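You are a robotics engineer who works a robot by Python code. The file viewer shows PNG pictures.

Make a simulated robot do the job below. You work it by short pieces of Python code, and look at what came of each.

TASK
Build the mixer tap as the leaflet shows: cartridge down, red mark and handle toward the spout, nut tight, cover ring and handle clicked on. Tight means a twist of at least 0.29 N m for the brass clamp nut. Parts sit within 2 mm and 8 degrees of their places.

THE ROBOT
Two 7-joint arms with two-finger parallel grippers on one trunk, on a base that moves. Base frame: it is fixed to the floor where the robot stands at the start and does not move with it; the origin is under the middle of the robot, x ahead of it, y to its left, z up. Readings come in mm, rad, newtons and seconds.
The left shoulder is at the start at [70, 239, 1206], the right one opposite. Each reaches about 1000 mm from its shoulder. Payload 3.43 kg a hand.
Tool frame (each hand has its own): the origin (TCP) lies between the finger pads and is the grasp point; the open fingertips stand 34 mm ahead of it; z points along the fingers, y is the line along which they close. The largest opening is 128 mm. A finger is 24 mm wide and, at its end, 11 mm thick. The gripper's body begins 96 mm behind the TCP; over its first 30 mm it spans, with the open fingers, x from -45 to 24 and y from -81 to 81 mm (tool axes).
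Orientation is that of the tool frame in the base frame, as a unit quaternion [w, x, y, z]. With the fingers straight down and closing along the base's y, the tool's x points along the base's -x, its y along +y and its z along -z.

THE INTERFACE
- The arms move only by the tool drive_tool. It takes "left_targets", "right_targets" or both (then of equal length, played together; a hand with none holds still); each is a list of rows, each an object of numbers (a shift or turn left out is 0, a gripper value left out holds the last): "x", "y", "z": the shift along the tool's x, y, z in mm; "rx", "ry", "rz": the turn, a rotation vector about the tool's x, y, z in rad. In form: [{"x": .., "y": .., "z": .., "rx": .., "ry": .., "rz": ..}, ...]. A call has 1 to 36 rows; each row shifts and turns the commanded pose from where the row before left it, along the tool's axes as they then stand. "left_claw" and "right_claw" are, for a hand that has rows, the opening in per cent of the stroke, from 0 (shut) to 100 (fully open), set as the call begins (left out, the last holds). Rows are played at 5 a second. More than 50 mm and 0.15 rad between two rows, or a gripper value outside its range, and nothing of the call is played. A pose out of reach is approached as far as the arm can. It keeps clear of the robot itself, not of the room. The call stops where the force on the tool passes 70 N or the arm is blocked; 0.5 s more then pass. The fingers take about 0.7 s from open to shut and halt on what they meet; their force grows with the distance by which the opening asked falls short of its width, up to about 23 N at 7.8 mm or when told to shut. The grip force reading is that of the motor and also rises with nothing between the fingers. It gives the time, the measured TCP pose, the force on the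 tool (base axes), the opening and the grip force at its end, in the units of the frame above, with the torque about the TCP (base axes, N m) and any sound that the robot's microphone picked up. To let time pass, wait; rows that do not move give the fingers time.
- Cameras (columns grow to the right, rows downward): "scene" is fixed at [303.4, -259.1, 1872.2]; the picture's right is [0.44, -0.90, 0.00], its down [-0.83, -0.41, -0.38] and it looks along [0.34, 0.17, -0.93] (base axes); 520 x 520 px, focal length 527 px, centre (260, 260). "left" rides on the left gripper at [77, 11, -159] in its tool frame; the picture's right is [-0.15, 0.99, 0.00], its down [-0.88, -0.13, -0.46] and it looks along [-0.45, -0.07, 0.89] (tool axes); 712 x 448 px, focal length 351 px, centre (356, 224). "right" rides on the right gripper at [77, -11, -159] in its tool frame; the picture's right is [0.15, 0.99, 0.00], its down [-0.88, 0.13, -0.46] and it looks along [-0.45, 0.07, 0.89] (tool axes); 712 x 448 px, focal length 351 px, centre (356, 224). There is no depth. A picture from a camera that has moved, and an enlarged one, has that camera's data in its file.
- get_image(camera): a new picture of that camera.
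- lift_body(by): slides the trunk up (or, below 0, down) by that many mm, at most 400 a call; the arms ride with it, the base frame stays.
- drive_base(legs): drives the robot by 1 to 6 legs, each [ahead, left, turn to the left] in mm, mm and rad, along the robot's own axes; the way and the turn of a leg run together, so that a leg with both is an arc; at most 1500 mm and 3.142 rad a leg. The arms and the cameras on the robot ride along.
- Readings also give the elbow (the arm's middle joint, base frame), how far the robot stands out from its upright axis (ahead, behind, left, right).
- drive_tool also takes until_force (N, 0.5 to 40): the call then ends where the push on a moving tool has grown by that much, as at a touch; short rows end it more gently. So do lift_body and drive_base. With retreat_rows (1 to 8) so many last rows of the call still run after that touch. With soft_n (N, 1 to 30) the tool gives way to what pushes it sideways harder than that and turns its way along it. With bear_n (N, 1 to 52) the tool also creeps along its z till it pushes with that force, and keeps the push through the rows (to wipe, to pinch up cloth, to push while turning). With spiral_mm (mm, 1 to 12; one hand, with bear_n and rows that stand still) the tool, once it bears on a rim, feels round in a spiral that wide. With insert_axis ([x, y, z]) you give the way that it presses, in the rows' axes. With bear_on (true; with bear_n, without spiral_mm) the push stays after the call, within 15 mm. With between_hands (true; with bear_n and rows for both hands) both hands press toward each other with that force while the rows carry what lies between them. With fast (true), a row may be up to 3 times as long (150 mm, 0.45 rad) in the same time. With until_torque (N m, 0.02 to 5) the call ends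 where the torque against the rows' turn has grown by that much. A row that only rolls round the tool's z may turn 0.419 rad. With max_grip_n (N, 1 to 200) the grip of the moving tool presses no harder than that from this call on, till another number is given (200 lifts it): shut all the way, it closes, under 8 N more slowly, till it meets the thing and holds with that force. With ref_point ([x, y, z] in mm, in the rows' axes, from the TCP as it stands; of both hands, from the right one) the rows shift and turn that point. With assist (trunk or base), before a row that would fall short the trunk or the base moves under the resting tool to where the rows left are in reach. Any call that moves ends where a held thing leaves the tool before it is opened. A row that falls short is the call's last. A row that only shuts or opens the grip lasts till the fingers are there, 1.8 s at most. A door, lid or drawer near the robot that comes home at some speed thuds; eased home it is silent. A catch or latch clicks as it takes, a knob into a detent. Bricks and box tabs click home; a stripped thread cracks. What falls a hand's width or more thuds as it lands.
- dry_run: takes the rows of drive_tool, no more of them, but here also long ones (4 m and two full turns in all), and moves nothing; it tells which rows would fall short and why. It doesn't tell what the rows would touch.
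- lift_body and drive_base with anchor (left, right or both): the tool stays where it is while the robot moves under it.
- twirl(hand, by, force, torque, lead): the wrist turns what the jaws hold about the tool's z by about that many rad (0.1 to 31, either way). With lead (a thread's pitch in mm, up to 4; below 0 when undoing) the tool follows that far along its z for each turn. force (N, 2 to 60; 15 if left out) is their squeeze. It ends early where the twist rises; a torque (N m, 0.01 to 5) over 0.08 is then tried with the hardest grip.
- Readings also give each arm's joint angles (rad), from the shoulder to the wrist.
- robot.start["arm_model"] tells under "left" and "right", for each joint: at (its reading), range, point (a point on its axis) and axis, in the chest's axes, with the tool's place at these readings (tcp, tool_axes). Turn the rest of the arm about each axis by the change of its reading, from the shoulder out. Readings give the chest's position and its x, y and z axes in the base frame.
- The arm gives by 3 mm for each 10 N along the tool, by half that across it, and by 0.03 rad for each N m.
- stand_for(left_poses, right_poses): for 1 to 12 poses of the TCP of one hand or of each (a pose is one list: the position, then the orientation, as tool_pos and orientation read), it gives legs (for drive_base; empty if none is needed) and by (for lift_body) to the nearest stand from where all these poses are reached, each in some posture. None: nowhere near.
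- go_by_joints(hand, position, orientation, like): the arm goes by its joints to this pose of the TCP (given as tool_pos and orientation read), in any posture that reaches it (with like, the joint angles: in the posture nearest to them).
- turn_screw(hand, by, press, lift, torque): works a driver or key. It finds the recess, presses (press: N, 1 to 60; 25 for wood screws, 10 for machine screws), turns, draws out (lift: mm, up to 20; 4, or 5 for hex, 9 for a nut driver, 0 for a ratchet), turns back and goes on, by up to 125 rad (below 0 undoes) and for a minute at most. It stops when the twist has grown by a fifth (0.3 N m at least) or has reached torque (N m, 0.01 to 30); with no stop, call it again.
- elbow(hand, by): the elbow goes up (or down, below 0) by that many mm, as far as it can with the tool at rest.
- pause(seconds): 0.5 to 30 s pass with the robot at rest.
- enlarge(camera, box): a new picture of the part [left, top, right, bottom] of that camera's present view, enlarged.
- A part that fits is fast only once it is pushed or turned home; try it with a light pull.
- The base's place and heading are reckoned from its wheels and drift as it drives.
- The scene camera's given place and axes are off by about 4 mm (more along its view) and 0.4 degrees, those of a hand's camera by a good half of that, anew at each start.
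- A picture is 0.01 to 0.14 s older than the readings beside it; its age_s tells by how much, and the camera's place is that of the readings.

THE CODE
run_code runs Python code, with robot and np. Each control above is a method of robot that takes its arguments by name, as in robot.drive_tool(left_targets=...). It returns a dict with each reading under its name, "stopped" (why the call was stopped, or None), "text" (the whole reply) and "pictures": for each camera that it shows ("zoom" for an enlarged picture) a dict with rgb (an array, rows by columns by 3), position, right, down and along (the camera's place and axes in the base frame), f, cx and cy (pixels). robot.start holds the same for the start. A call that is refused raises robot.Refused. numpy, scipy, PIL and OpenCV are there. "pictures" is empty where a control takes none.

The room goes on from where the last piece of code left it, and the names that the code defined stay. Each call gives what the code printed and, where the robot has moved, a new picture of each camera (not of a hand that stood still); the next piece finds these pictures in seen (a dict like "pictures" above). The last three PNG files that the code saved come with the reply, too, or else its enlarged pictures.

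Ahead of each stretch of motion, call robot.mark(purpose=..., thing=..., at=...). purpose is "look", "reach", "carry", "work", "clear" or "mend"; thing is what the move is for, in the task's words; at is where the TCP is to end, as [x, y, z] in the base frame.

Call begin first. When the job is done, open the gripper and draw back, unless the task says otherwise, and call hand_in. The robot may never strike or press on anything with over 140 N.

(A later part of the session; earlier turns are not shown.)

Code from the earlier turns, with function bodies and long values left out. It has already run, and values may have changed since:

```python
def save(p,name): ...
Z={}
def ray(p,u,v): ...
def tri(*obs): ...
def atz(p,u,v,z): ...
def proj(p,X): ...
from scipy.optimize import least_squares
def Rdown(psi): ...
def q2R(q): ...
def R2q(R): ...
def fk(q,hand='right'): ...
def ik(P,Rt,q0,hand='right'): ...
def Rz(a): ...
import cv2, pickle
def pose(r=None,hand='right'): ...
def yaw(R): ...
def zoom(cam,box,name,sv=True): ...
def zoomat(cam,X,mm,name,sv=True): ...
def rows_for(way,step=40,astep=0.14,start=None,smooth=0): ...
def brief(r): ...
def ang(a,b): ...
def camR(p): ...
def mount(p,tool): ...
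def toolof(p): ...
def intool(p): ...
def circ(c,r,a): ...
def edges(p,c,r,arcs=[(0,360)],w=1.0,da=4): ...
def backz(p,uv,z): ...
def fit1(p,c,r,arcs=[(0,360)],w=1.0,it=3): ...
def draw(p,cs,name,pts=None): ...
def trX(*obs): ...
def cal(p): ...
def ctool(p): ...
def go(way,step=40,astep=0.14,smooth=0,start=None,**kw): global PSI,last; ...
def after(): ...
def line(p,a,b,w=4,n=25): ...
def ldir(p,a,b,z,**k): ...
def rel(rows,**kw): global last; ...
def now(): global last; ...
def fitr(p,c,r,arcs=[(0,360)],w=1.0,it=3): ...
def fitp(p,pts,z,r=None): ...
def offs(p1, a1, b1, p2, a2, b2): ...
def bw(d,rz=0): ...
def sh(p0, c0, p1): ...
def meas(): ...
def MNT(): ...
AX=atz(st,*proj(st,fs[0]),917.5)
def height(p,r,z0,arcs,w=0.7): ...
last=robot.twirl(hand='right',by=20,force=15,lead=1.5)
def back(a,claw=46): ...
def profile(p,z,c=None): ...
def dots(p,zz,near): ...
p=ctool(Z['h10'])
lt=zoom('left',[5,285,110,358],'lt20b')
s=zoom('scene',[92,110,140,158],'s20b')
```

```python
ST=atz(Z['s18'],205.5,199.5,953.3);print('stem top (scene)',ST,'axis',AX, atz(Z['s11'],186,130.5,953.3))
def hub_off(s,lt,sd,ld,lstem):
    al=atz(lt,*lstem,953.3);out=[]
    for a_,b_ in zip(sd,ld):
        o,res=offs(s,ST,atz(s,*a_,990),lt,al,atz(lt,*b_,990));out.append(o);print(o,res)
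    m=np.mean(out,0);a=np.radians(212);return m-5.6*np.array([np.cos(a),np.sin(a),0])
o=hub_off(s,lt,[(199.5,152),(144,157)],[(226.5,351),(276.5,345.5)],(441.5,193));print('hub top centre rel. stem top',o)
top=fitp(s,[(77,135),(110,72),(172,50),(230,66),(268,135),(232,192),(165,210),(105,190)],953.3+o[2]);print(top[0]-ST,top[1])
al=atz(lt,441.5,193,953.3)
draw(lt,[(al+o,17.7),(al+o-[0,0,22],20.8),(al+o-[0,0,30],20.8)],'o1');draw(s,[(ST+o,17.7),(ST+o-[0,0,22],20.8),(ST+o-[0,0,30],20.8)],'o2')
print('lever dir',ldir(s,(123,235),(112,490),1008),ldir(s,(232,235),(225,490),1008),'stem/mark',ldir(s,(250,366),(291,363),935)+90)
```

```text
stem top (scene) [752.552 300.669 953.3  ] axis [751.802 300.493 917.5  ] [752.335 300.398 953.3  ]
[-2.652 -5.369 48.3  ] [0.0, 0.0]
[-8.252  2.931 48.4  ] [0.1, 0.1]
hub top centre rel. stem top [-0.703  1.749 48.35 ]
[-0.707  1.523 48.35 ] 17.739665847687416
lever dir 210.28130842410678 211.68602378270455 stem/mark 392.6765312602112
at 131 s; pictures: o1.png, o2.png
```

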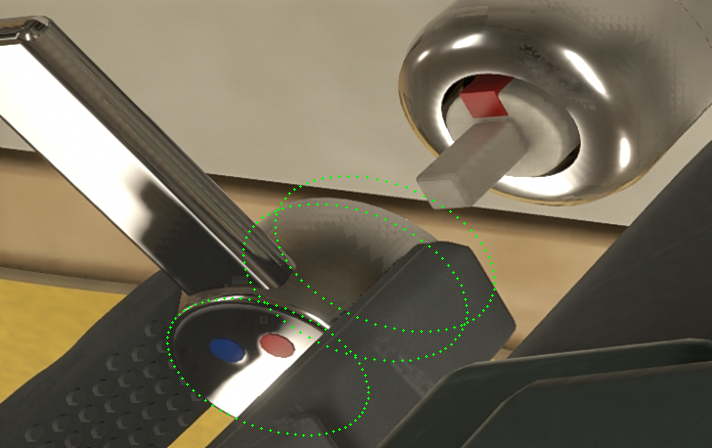

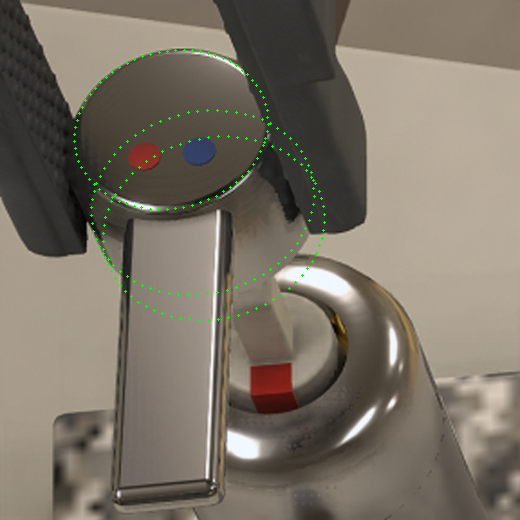

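```python
zoom('left',[50,195,170,290],'lref0',False)
rel([bw([0.7,-1.65,-8],rz=-0.006),bw([0,0,-8]),bw([0,0,-5]),{},{}])
zoom('left',[50,195,170,290],'lref1',False)
lt=zoom('left',[5,285,110,358],'lt21');s=zoom('scene',[92,110,140,158],'s21')
def shift(a,b,box):
    x0,y0,x1,y1=box;A=cv2.cvtColor(a['rgb'],cv2.COLOR_RGB2GRAY).astype(np.float32);B=cv2.cvtColor(b['rgb'],cv2.COLOR_RGB2GRAY).astype(np.float32)
    m=cv2.matchTemplate(B,A[y0:y1,x0:x1],cv2.TM_CCOEFF_NORMED);_,q,_,(u,v)=cv2.minMaxLoc(m)
    du=(m[v,u-1]-m[v,u+1])/(2*(m[v,u-1]-2*m[v,u]+m[v,u+1]));dv=(m[v-1,u]-m[v+1,u])/(2*(m[v-1,u]-2*m[v,u]+m[v+1,u]))
    return np.array([u+du-x0,v+dv-y0]),q
print(shift(Z['lref0'],Z['lref1'],(330,50,500,200)),Z['lref0']['f'],shift(Z['lt20b'],lt,(450,50,640,160)))
```

```text
t 132.2 pos [759.1 292.1 996.1] yaw 211.80 z [ 0.001  0.002 -1.   ] F [-0.6, -0.4, -1.8] T [-0.01, -0.02, 0.03] gap 39.9 grip 22.9 stopped None
 q [1.491, 0.688, -1.353, 1.503, -1.651, 1.728, -2.29] chest [49.9, 127.4, 1204.9]
 > right joints allow a turn about the tool's z of: [5.236, -0.698]
 cam-derived [759.572 292.534 996.339] yaw 211.76 [ 0.002  0.002 -1.   ]
(array([3.109, 0.097], dtype=float32), 0.9969465732574463) 1653.6 (array([ 5.029, -0.294], dtype=float32), 0.8928610682487488)
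at 132 s; pictures: scene, right, lt21.png, s21.png
```

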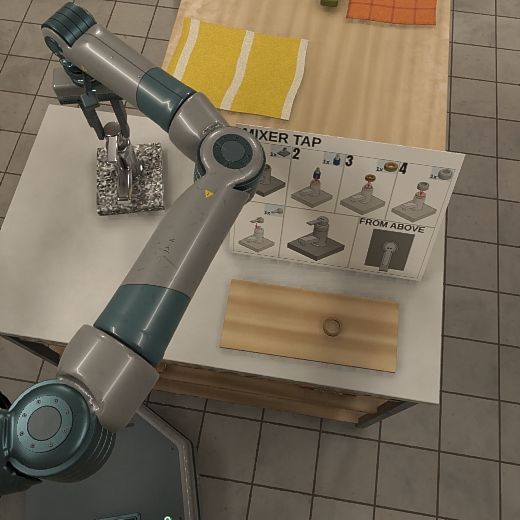

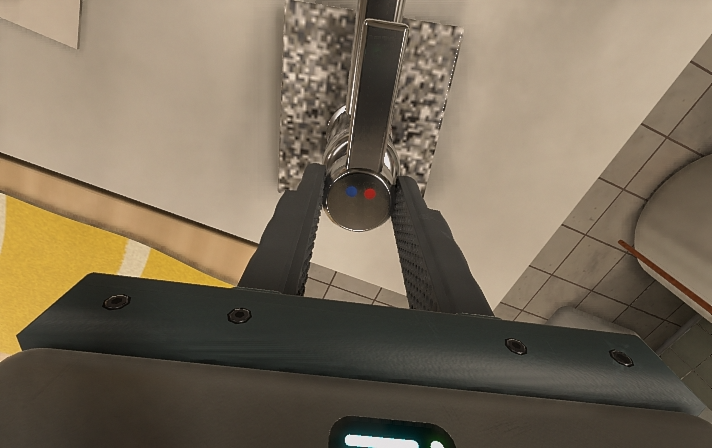

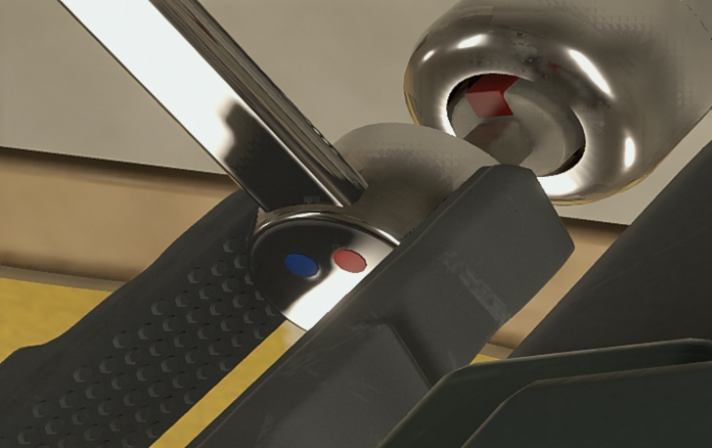

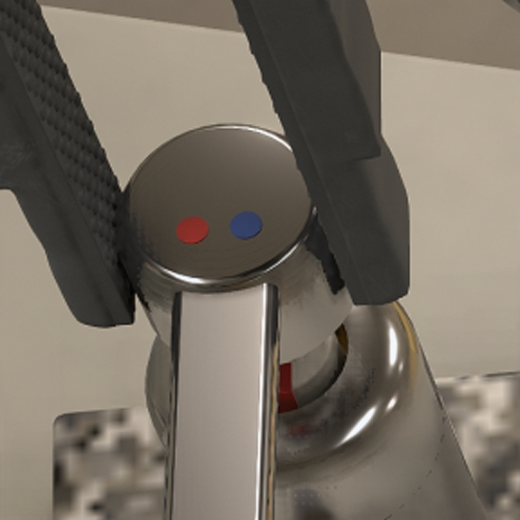

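```python
ls=(446.3,192.8)
o=hub_off(s,lt,[(246.3,225.5),(192.3,230.3)],[(302,266),(349.8,261.3)],ls);print('hub top',o)
al=atz(lt,*ls,953.3)
b1=fitp(s,[(133,303),(148,330),(166,345),(285,360),(320,344),(345,317)],956.5,21);b1=fitr(s,b1[0],21,[(140,170),(240,285)],w=0.6)
b2=fitp(lt,[(335,143),(360,127),(395,122),(440,131),(480,149),(497,163)],956.5,21);b2=fitr(lt,b2[0],21.05,[(145,250)],w=0.6)
print(b1,b2,offs(s,ST,b1[0],lt,al,b2[0]))
draw(lt,[(b2[0],21)],'o1');draw(s,[(b1[0],21)],'o2')
```

```text
[-1.852 -8.569 26.9  ] [0.0, 0.0]
[-7.352 -0.269 27.1  ] [0.0, 0.0]
hub top [ 0.147 -1.451 27.   ]
(array([752.767, 299.258, 956.5  ]), 0.047) (array([758.197, 295.694, 956.5  ]), 0.061) (array([ 0.448, -1.069,  2.9  ]), [0.0, 0.0])
at 132 s; pictures: o1.png, o2.png
```

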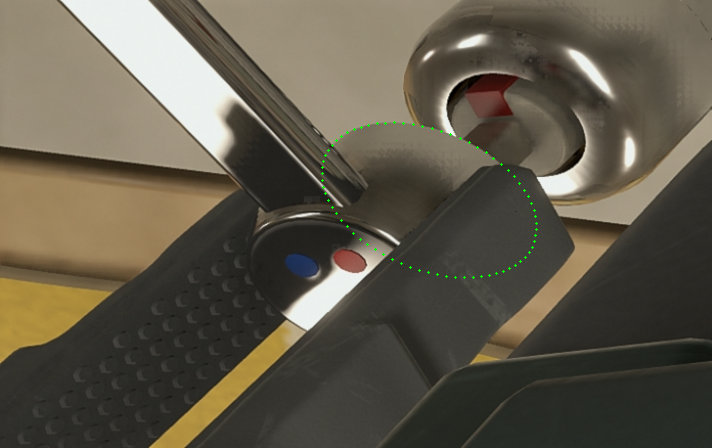

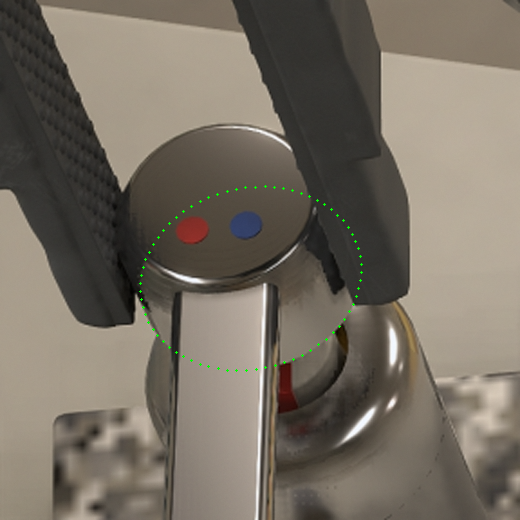

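```python
rel([bw([-0.35,1.05,-1.3]),{},{}])
lt=zoom('left',[5,285,110,358],'lt22');s=zoom('scene',[92,110,140,158],'s22')
sft,q=shift(Z['lt21'],lt,(520,30,660,150));print(sft,q)
al=atz(lt,*(np.array(ls)+sft),953.3)
b1=fitr(s,ST+[0,0,1.6],21,[(140,170),(240,285)],w=1.2);b2=fitr(lt,al+[0,0,1.6],21.05,[(145,250)],w=1.2)
print(b1,b2,offs(s,ST,b1[0],lt,al,b2[0]))
d1,q1=shift(Z['s21'],s,(170,205,270,250));d2,q2=shift(Z['lt21'],lt,(280,245,370,285));print(d1,q1,d2,q2)
print(hub_off(s,lt,np.array([(246.3,225.5),(192.3,230.3)])+d1,np.array([(302,266),(349.8,261.3)])+d2,np.array(ls)+sft))
```

```text
t 133.0 pos [758.4 294.2 995.8] yaw 211.91 z [-0.001  0.002 -1.   ] F [0.3, 0.4, -1.4] T [-0.01, -0.03, 0.0] gap 39.9 grip 23.2 stopped None
 q [1.489, 0.684, -1.353, 1.499, -1.653, 1.728, -2.288] chest [49.9, 127.3, 1204.9]
 > right joints allow a turn about the tool's z of: [5.236, -0.698]
 cam-derived [758.697 293.427 996.277] yaw 211.81 [ 0.     0.002 -1.   ]
[ 0.337 -0.231] 0.9940825700759888
(array([752.884, 300.688, 954.9  ]), 0.042) (array([758.598, 296.727, 954.9  ]), 0.04) (array([0.348, 0.031, 1.7  ]), [0.1, 0.1])
[-4.221  1.725] 0.9384387135505676 [11.245 -2.254] 0.9943320155143738
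[-1.952 -7.369 25.8  ] [0.1, 0.1]
[-7.452  0.931 26.   ] [0.0, 0.0]
[ 0.047 -0.251 25.9  ]
at 133 s; pictures: scene, lt22.png, s22.png
```

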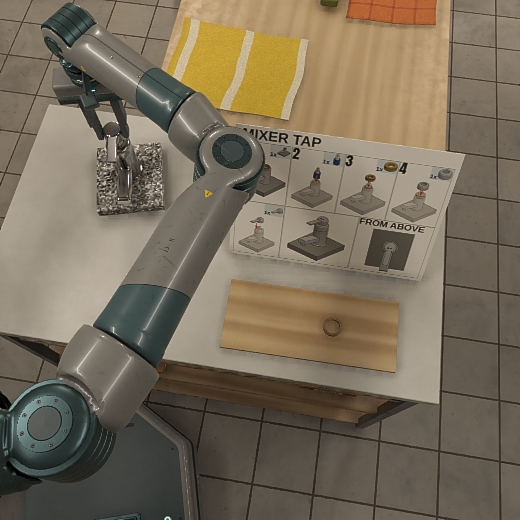

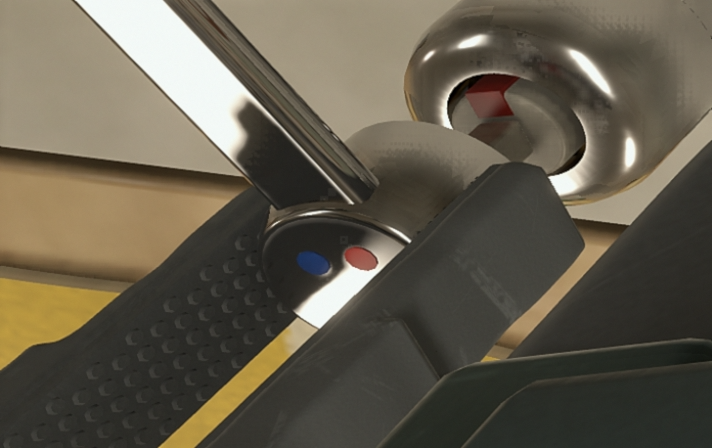

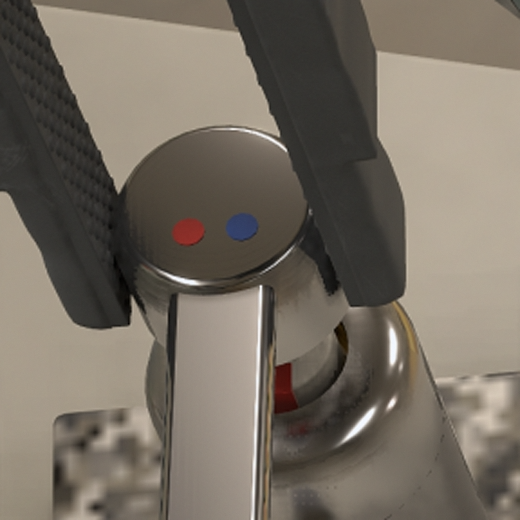

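```python
robot.mark(purpose='carry',thing='handle',at=[758.5,293.8,976])
rel([bw([-0.2,0,-1.5]),bw([0,0,-1.5])]+[bw([0,0,-2])]*11,until_force=6)
lt=zoom('left',[5,270,130,358],'lt23');s=zoom('scene',[92,116,140,164],'s23')
```

```text
t 136.0 pos [758.8 293.1 977.1] yaw 211.69 z [ 0.005  0.004 -1.   ] F [1.1, 1.3, -2.0] T [-0.01, -0.06, -0.05] gap 39.9 grip 23.0 stopped stopped in row 13 (right hand): the force on the tool changed by as much as was asked; the commanded pose now lies on the row's line, as far along as the tool got
 q [1.463, 0.688, -1.361, 1.508, -1.674, 1.698, -2.286] chest [50.0, 127.5, 1204.8]
 > right joints allow a turn about the tool's z of: [5.236, -0.698]
 > heard: snap
 > stopped in row 13 (right hand): the force on the tool changed by as much as was asked; the commanded pose now lies on the row's line, as far along as the tool got
 cam-derived [759.357 292.774 977.162] yaw 211.64 [ 0.005  0.003 -1.   ]
at 136 s; pictures: scene, right, lt23.png, s23.png
```

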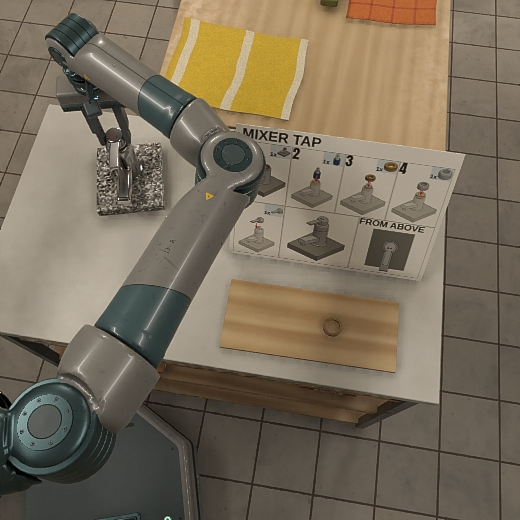

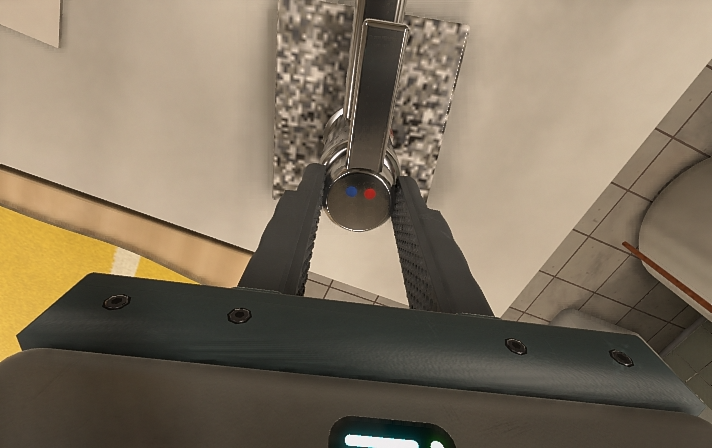

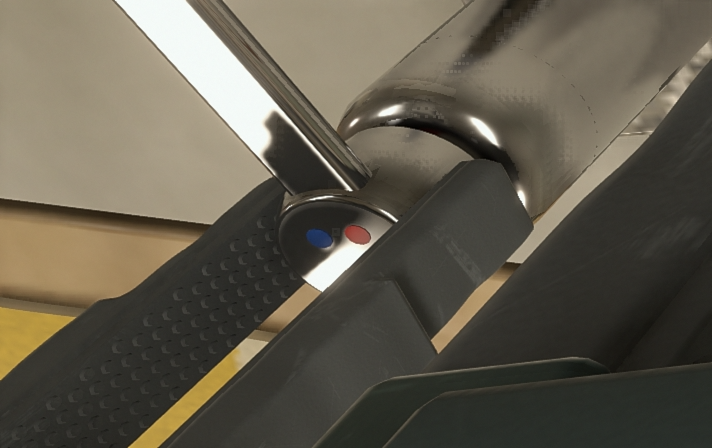

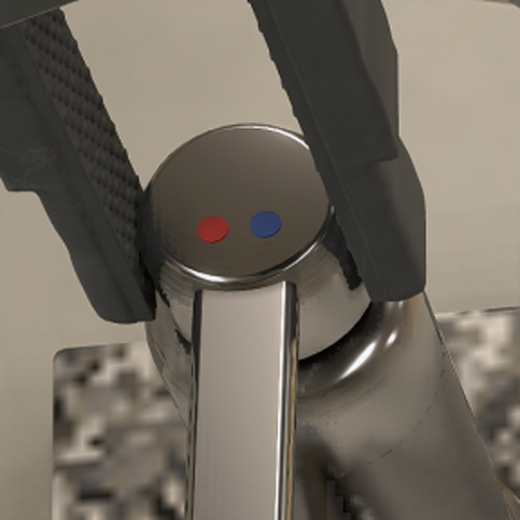

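```python
robot.mark(purpose='work',thing='handle',at=[759,293,978])
rel([{'z':-0.5},{'z':-0.5},{},{},{}])
s=zoom('scene',[92,116,140,164],'s24');print(shift(Z['s23'],s,(190,205,290,250)))
print('hub top over stem top',least_squares(lambda t:(atz(s,239.3,226.5,t[0])-5.6*np.array([np.cos(3.7),np.sin(3.7),0])-ST)[:2],[960]).x-953.3)
```

```text
t 137.0 pos [758.8 293.1 977.1] yaw 211.69 z [ 0.003  0.003 -1.   ] F [2.0, 1.6, -4.4] T [0.01, -0.05, -0.23] gap 39.9 grip 23.5 stopped None
 q [1.463, 0.688, -1.361, 1.51, -1.672, 1.7, -2.285] chest [49.9, 130.5, 1204.6]
 > right joints allow a turn about the tool's z of: [5.236, -0.698]
 cam-derived [759.384 292.795 977.159] yaw 211.68 [ 0.004  0.002 -1.   ]
(array([ 0.031, -0.003], dtype=float32), 0.9701296091079712)
hub top over stem top [6.276]
at 137 s; pictures: scene, s24.png
```

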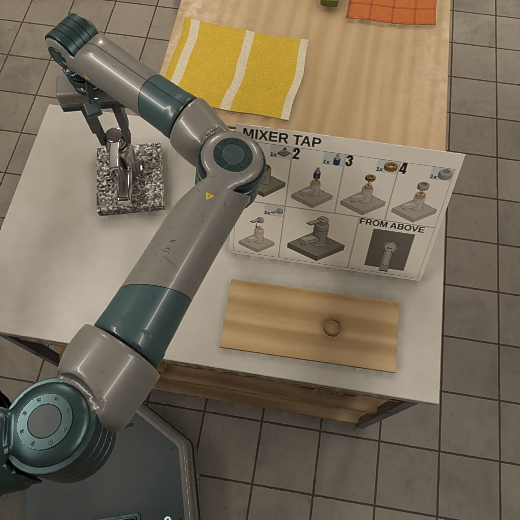

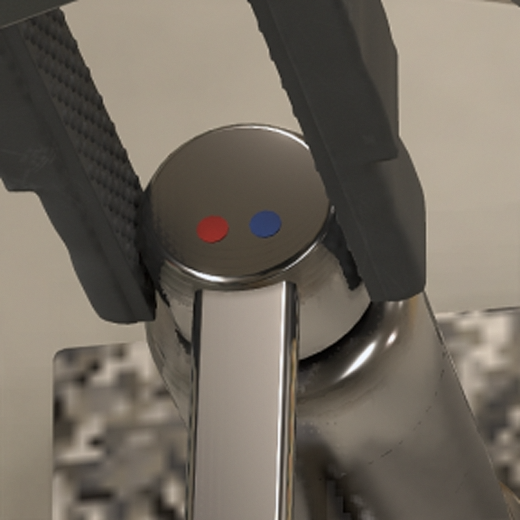

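```python
robot.mark(purpose='clear',thing='handle',at=[700,257,1095])
rel([{'z':0.5},{'z':-2},{'z':-20},{'z':-38},{'z':-32,'x':18},{'z':-18,'x':30},{'z':-8,'x':22}],right_claw=65)
zoom('left',[10,190,200,350],'lfin');zoomat('right',[735,278,900],190,'rfin');zoom('scene',[85,125,175,215],'sfin')
```

```text
t 139.6 pos [ 698.1  254.3 1096.3] yaw 212.16 z [ 0.006  0.002 -1.   ] F [-1.1, -0.9, -0.2] T [-0.01, 0.01, 0.0] gap 83.0 grip 0.1 stopped None
 q [1.71, 0.784, -1.424, 1.737, -1.44, 1.791, -2.124] chest [48.6, 128.3, 1205.4]
 > right joints allow a turn about the tool's z of: [5.236, -0.873]
 cam-derived [ 698.481  253.834 1096.522] yaw 212.18 [ 0.006  0.003 -1.   ]
at 140 s; pictures: scene, right, lfin.png, rfin.png, sfin.png
```

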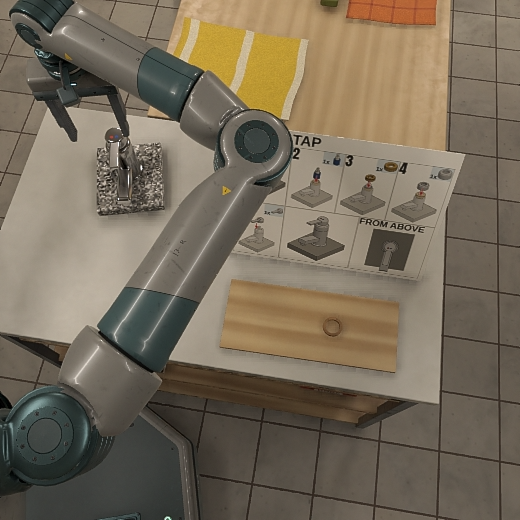

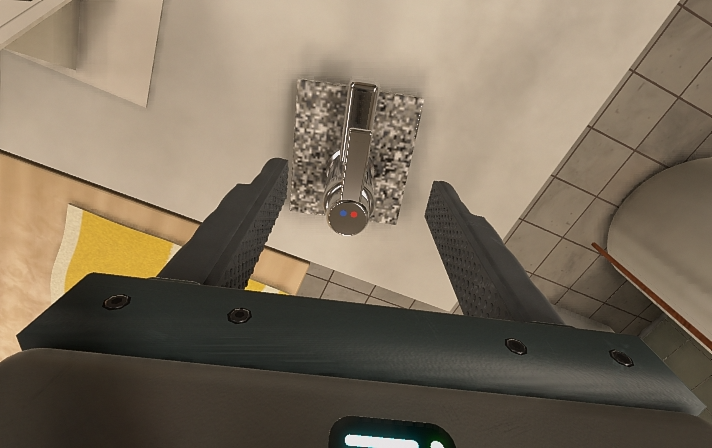

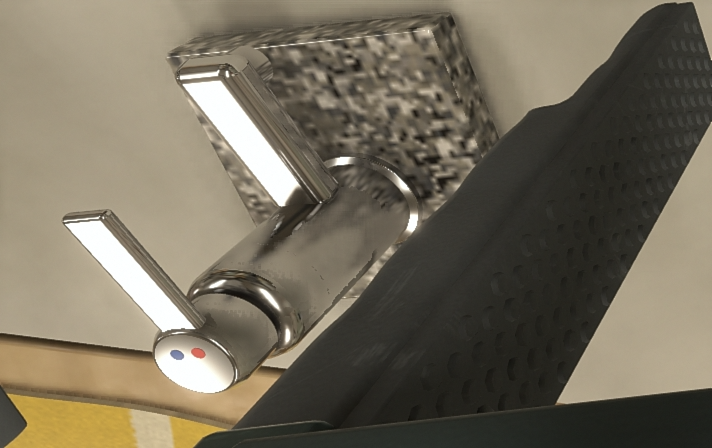

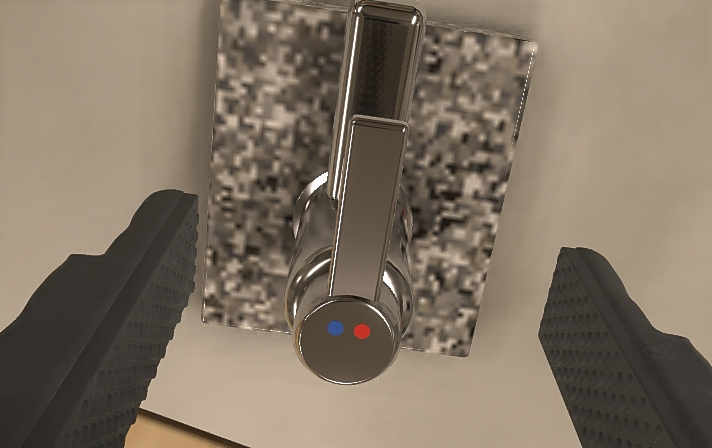

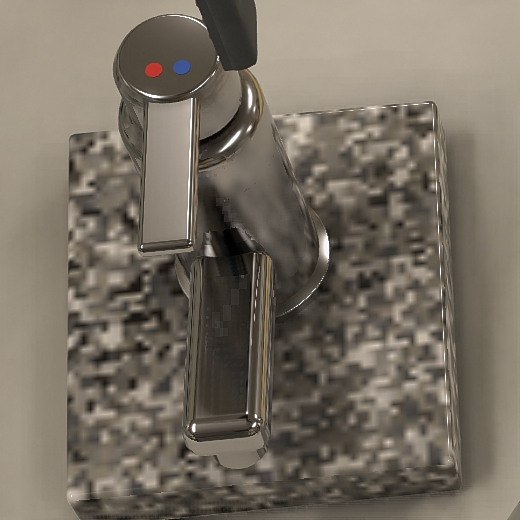

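Request:
hand_in()

```text
Handed in.
```

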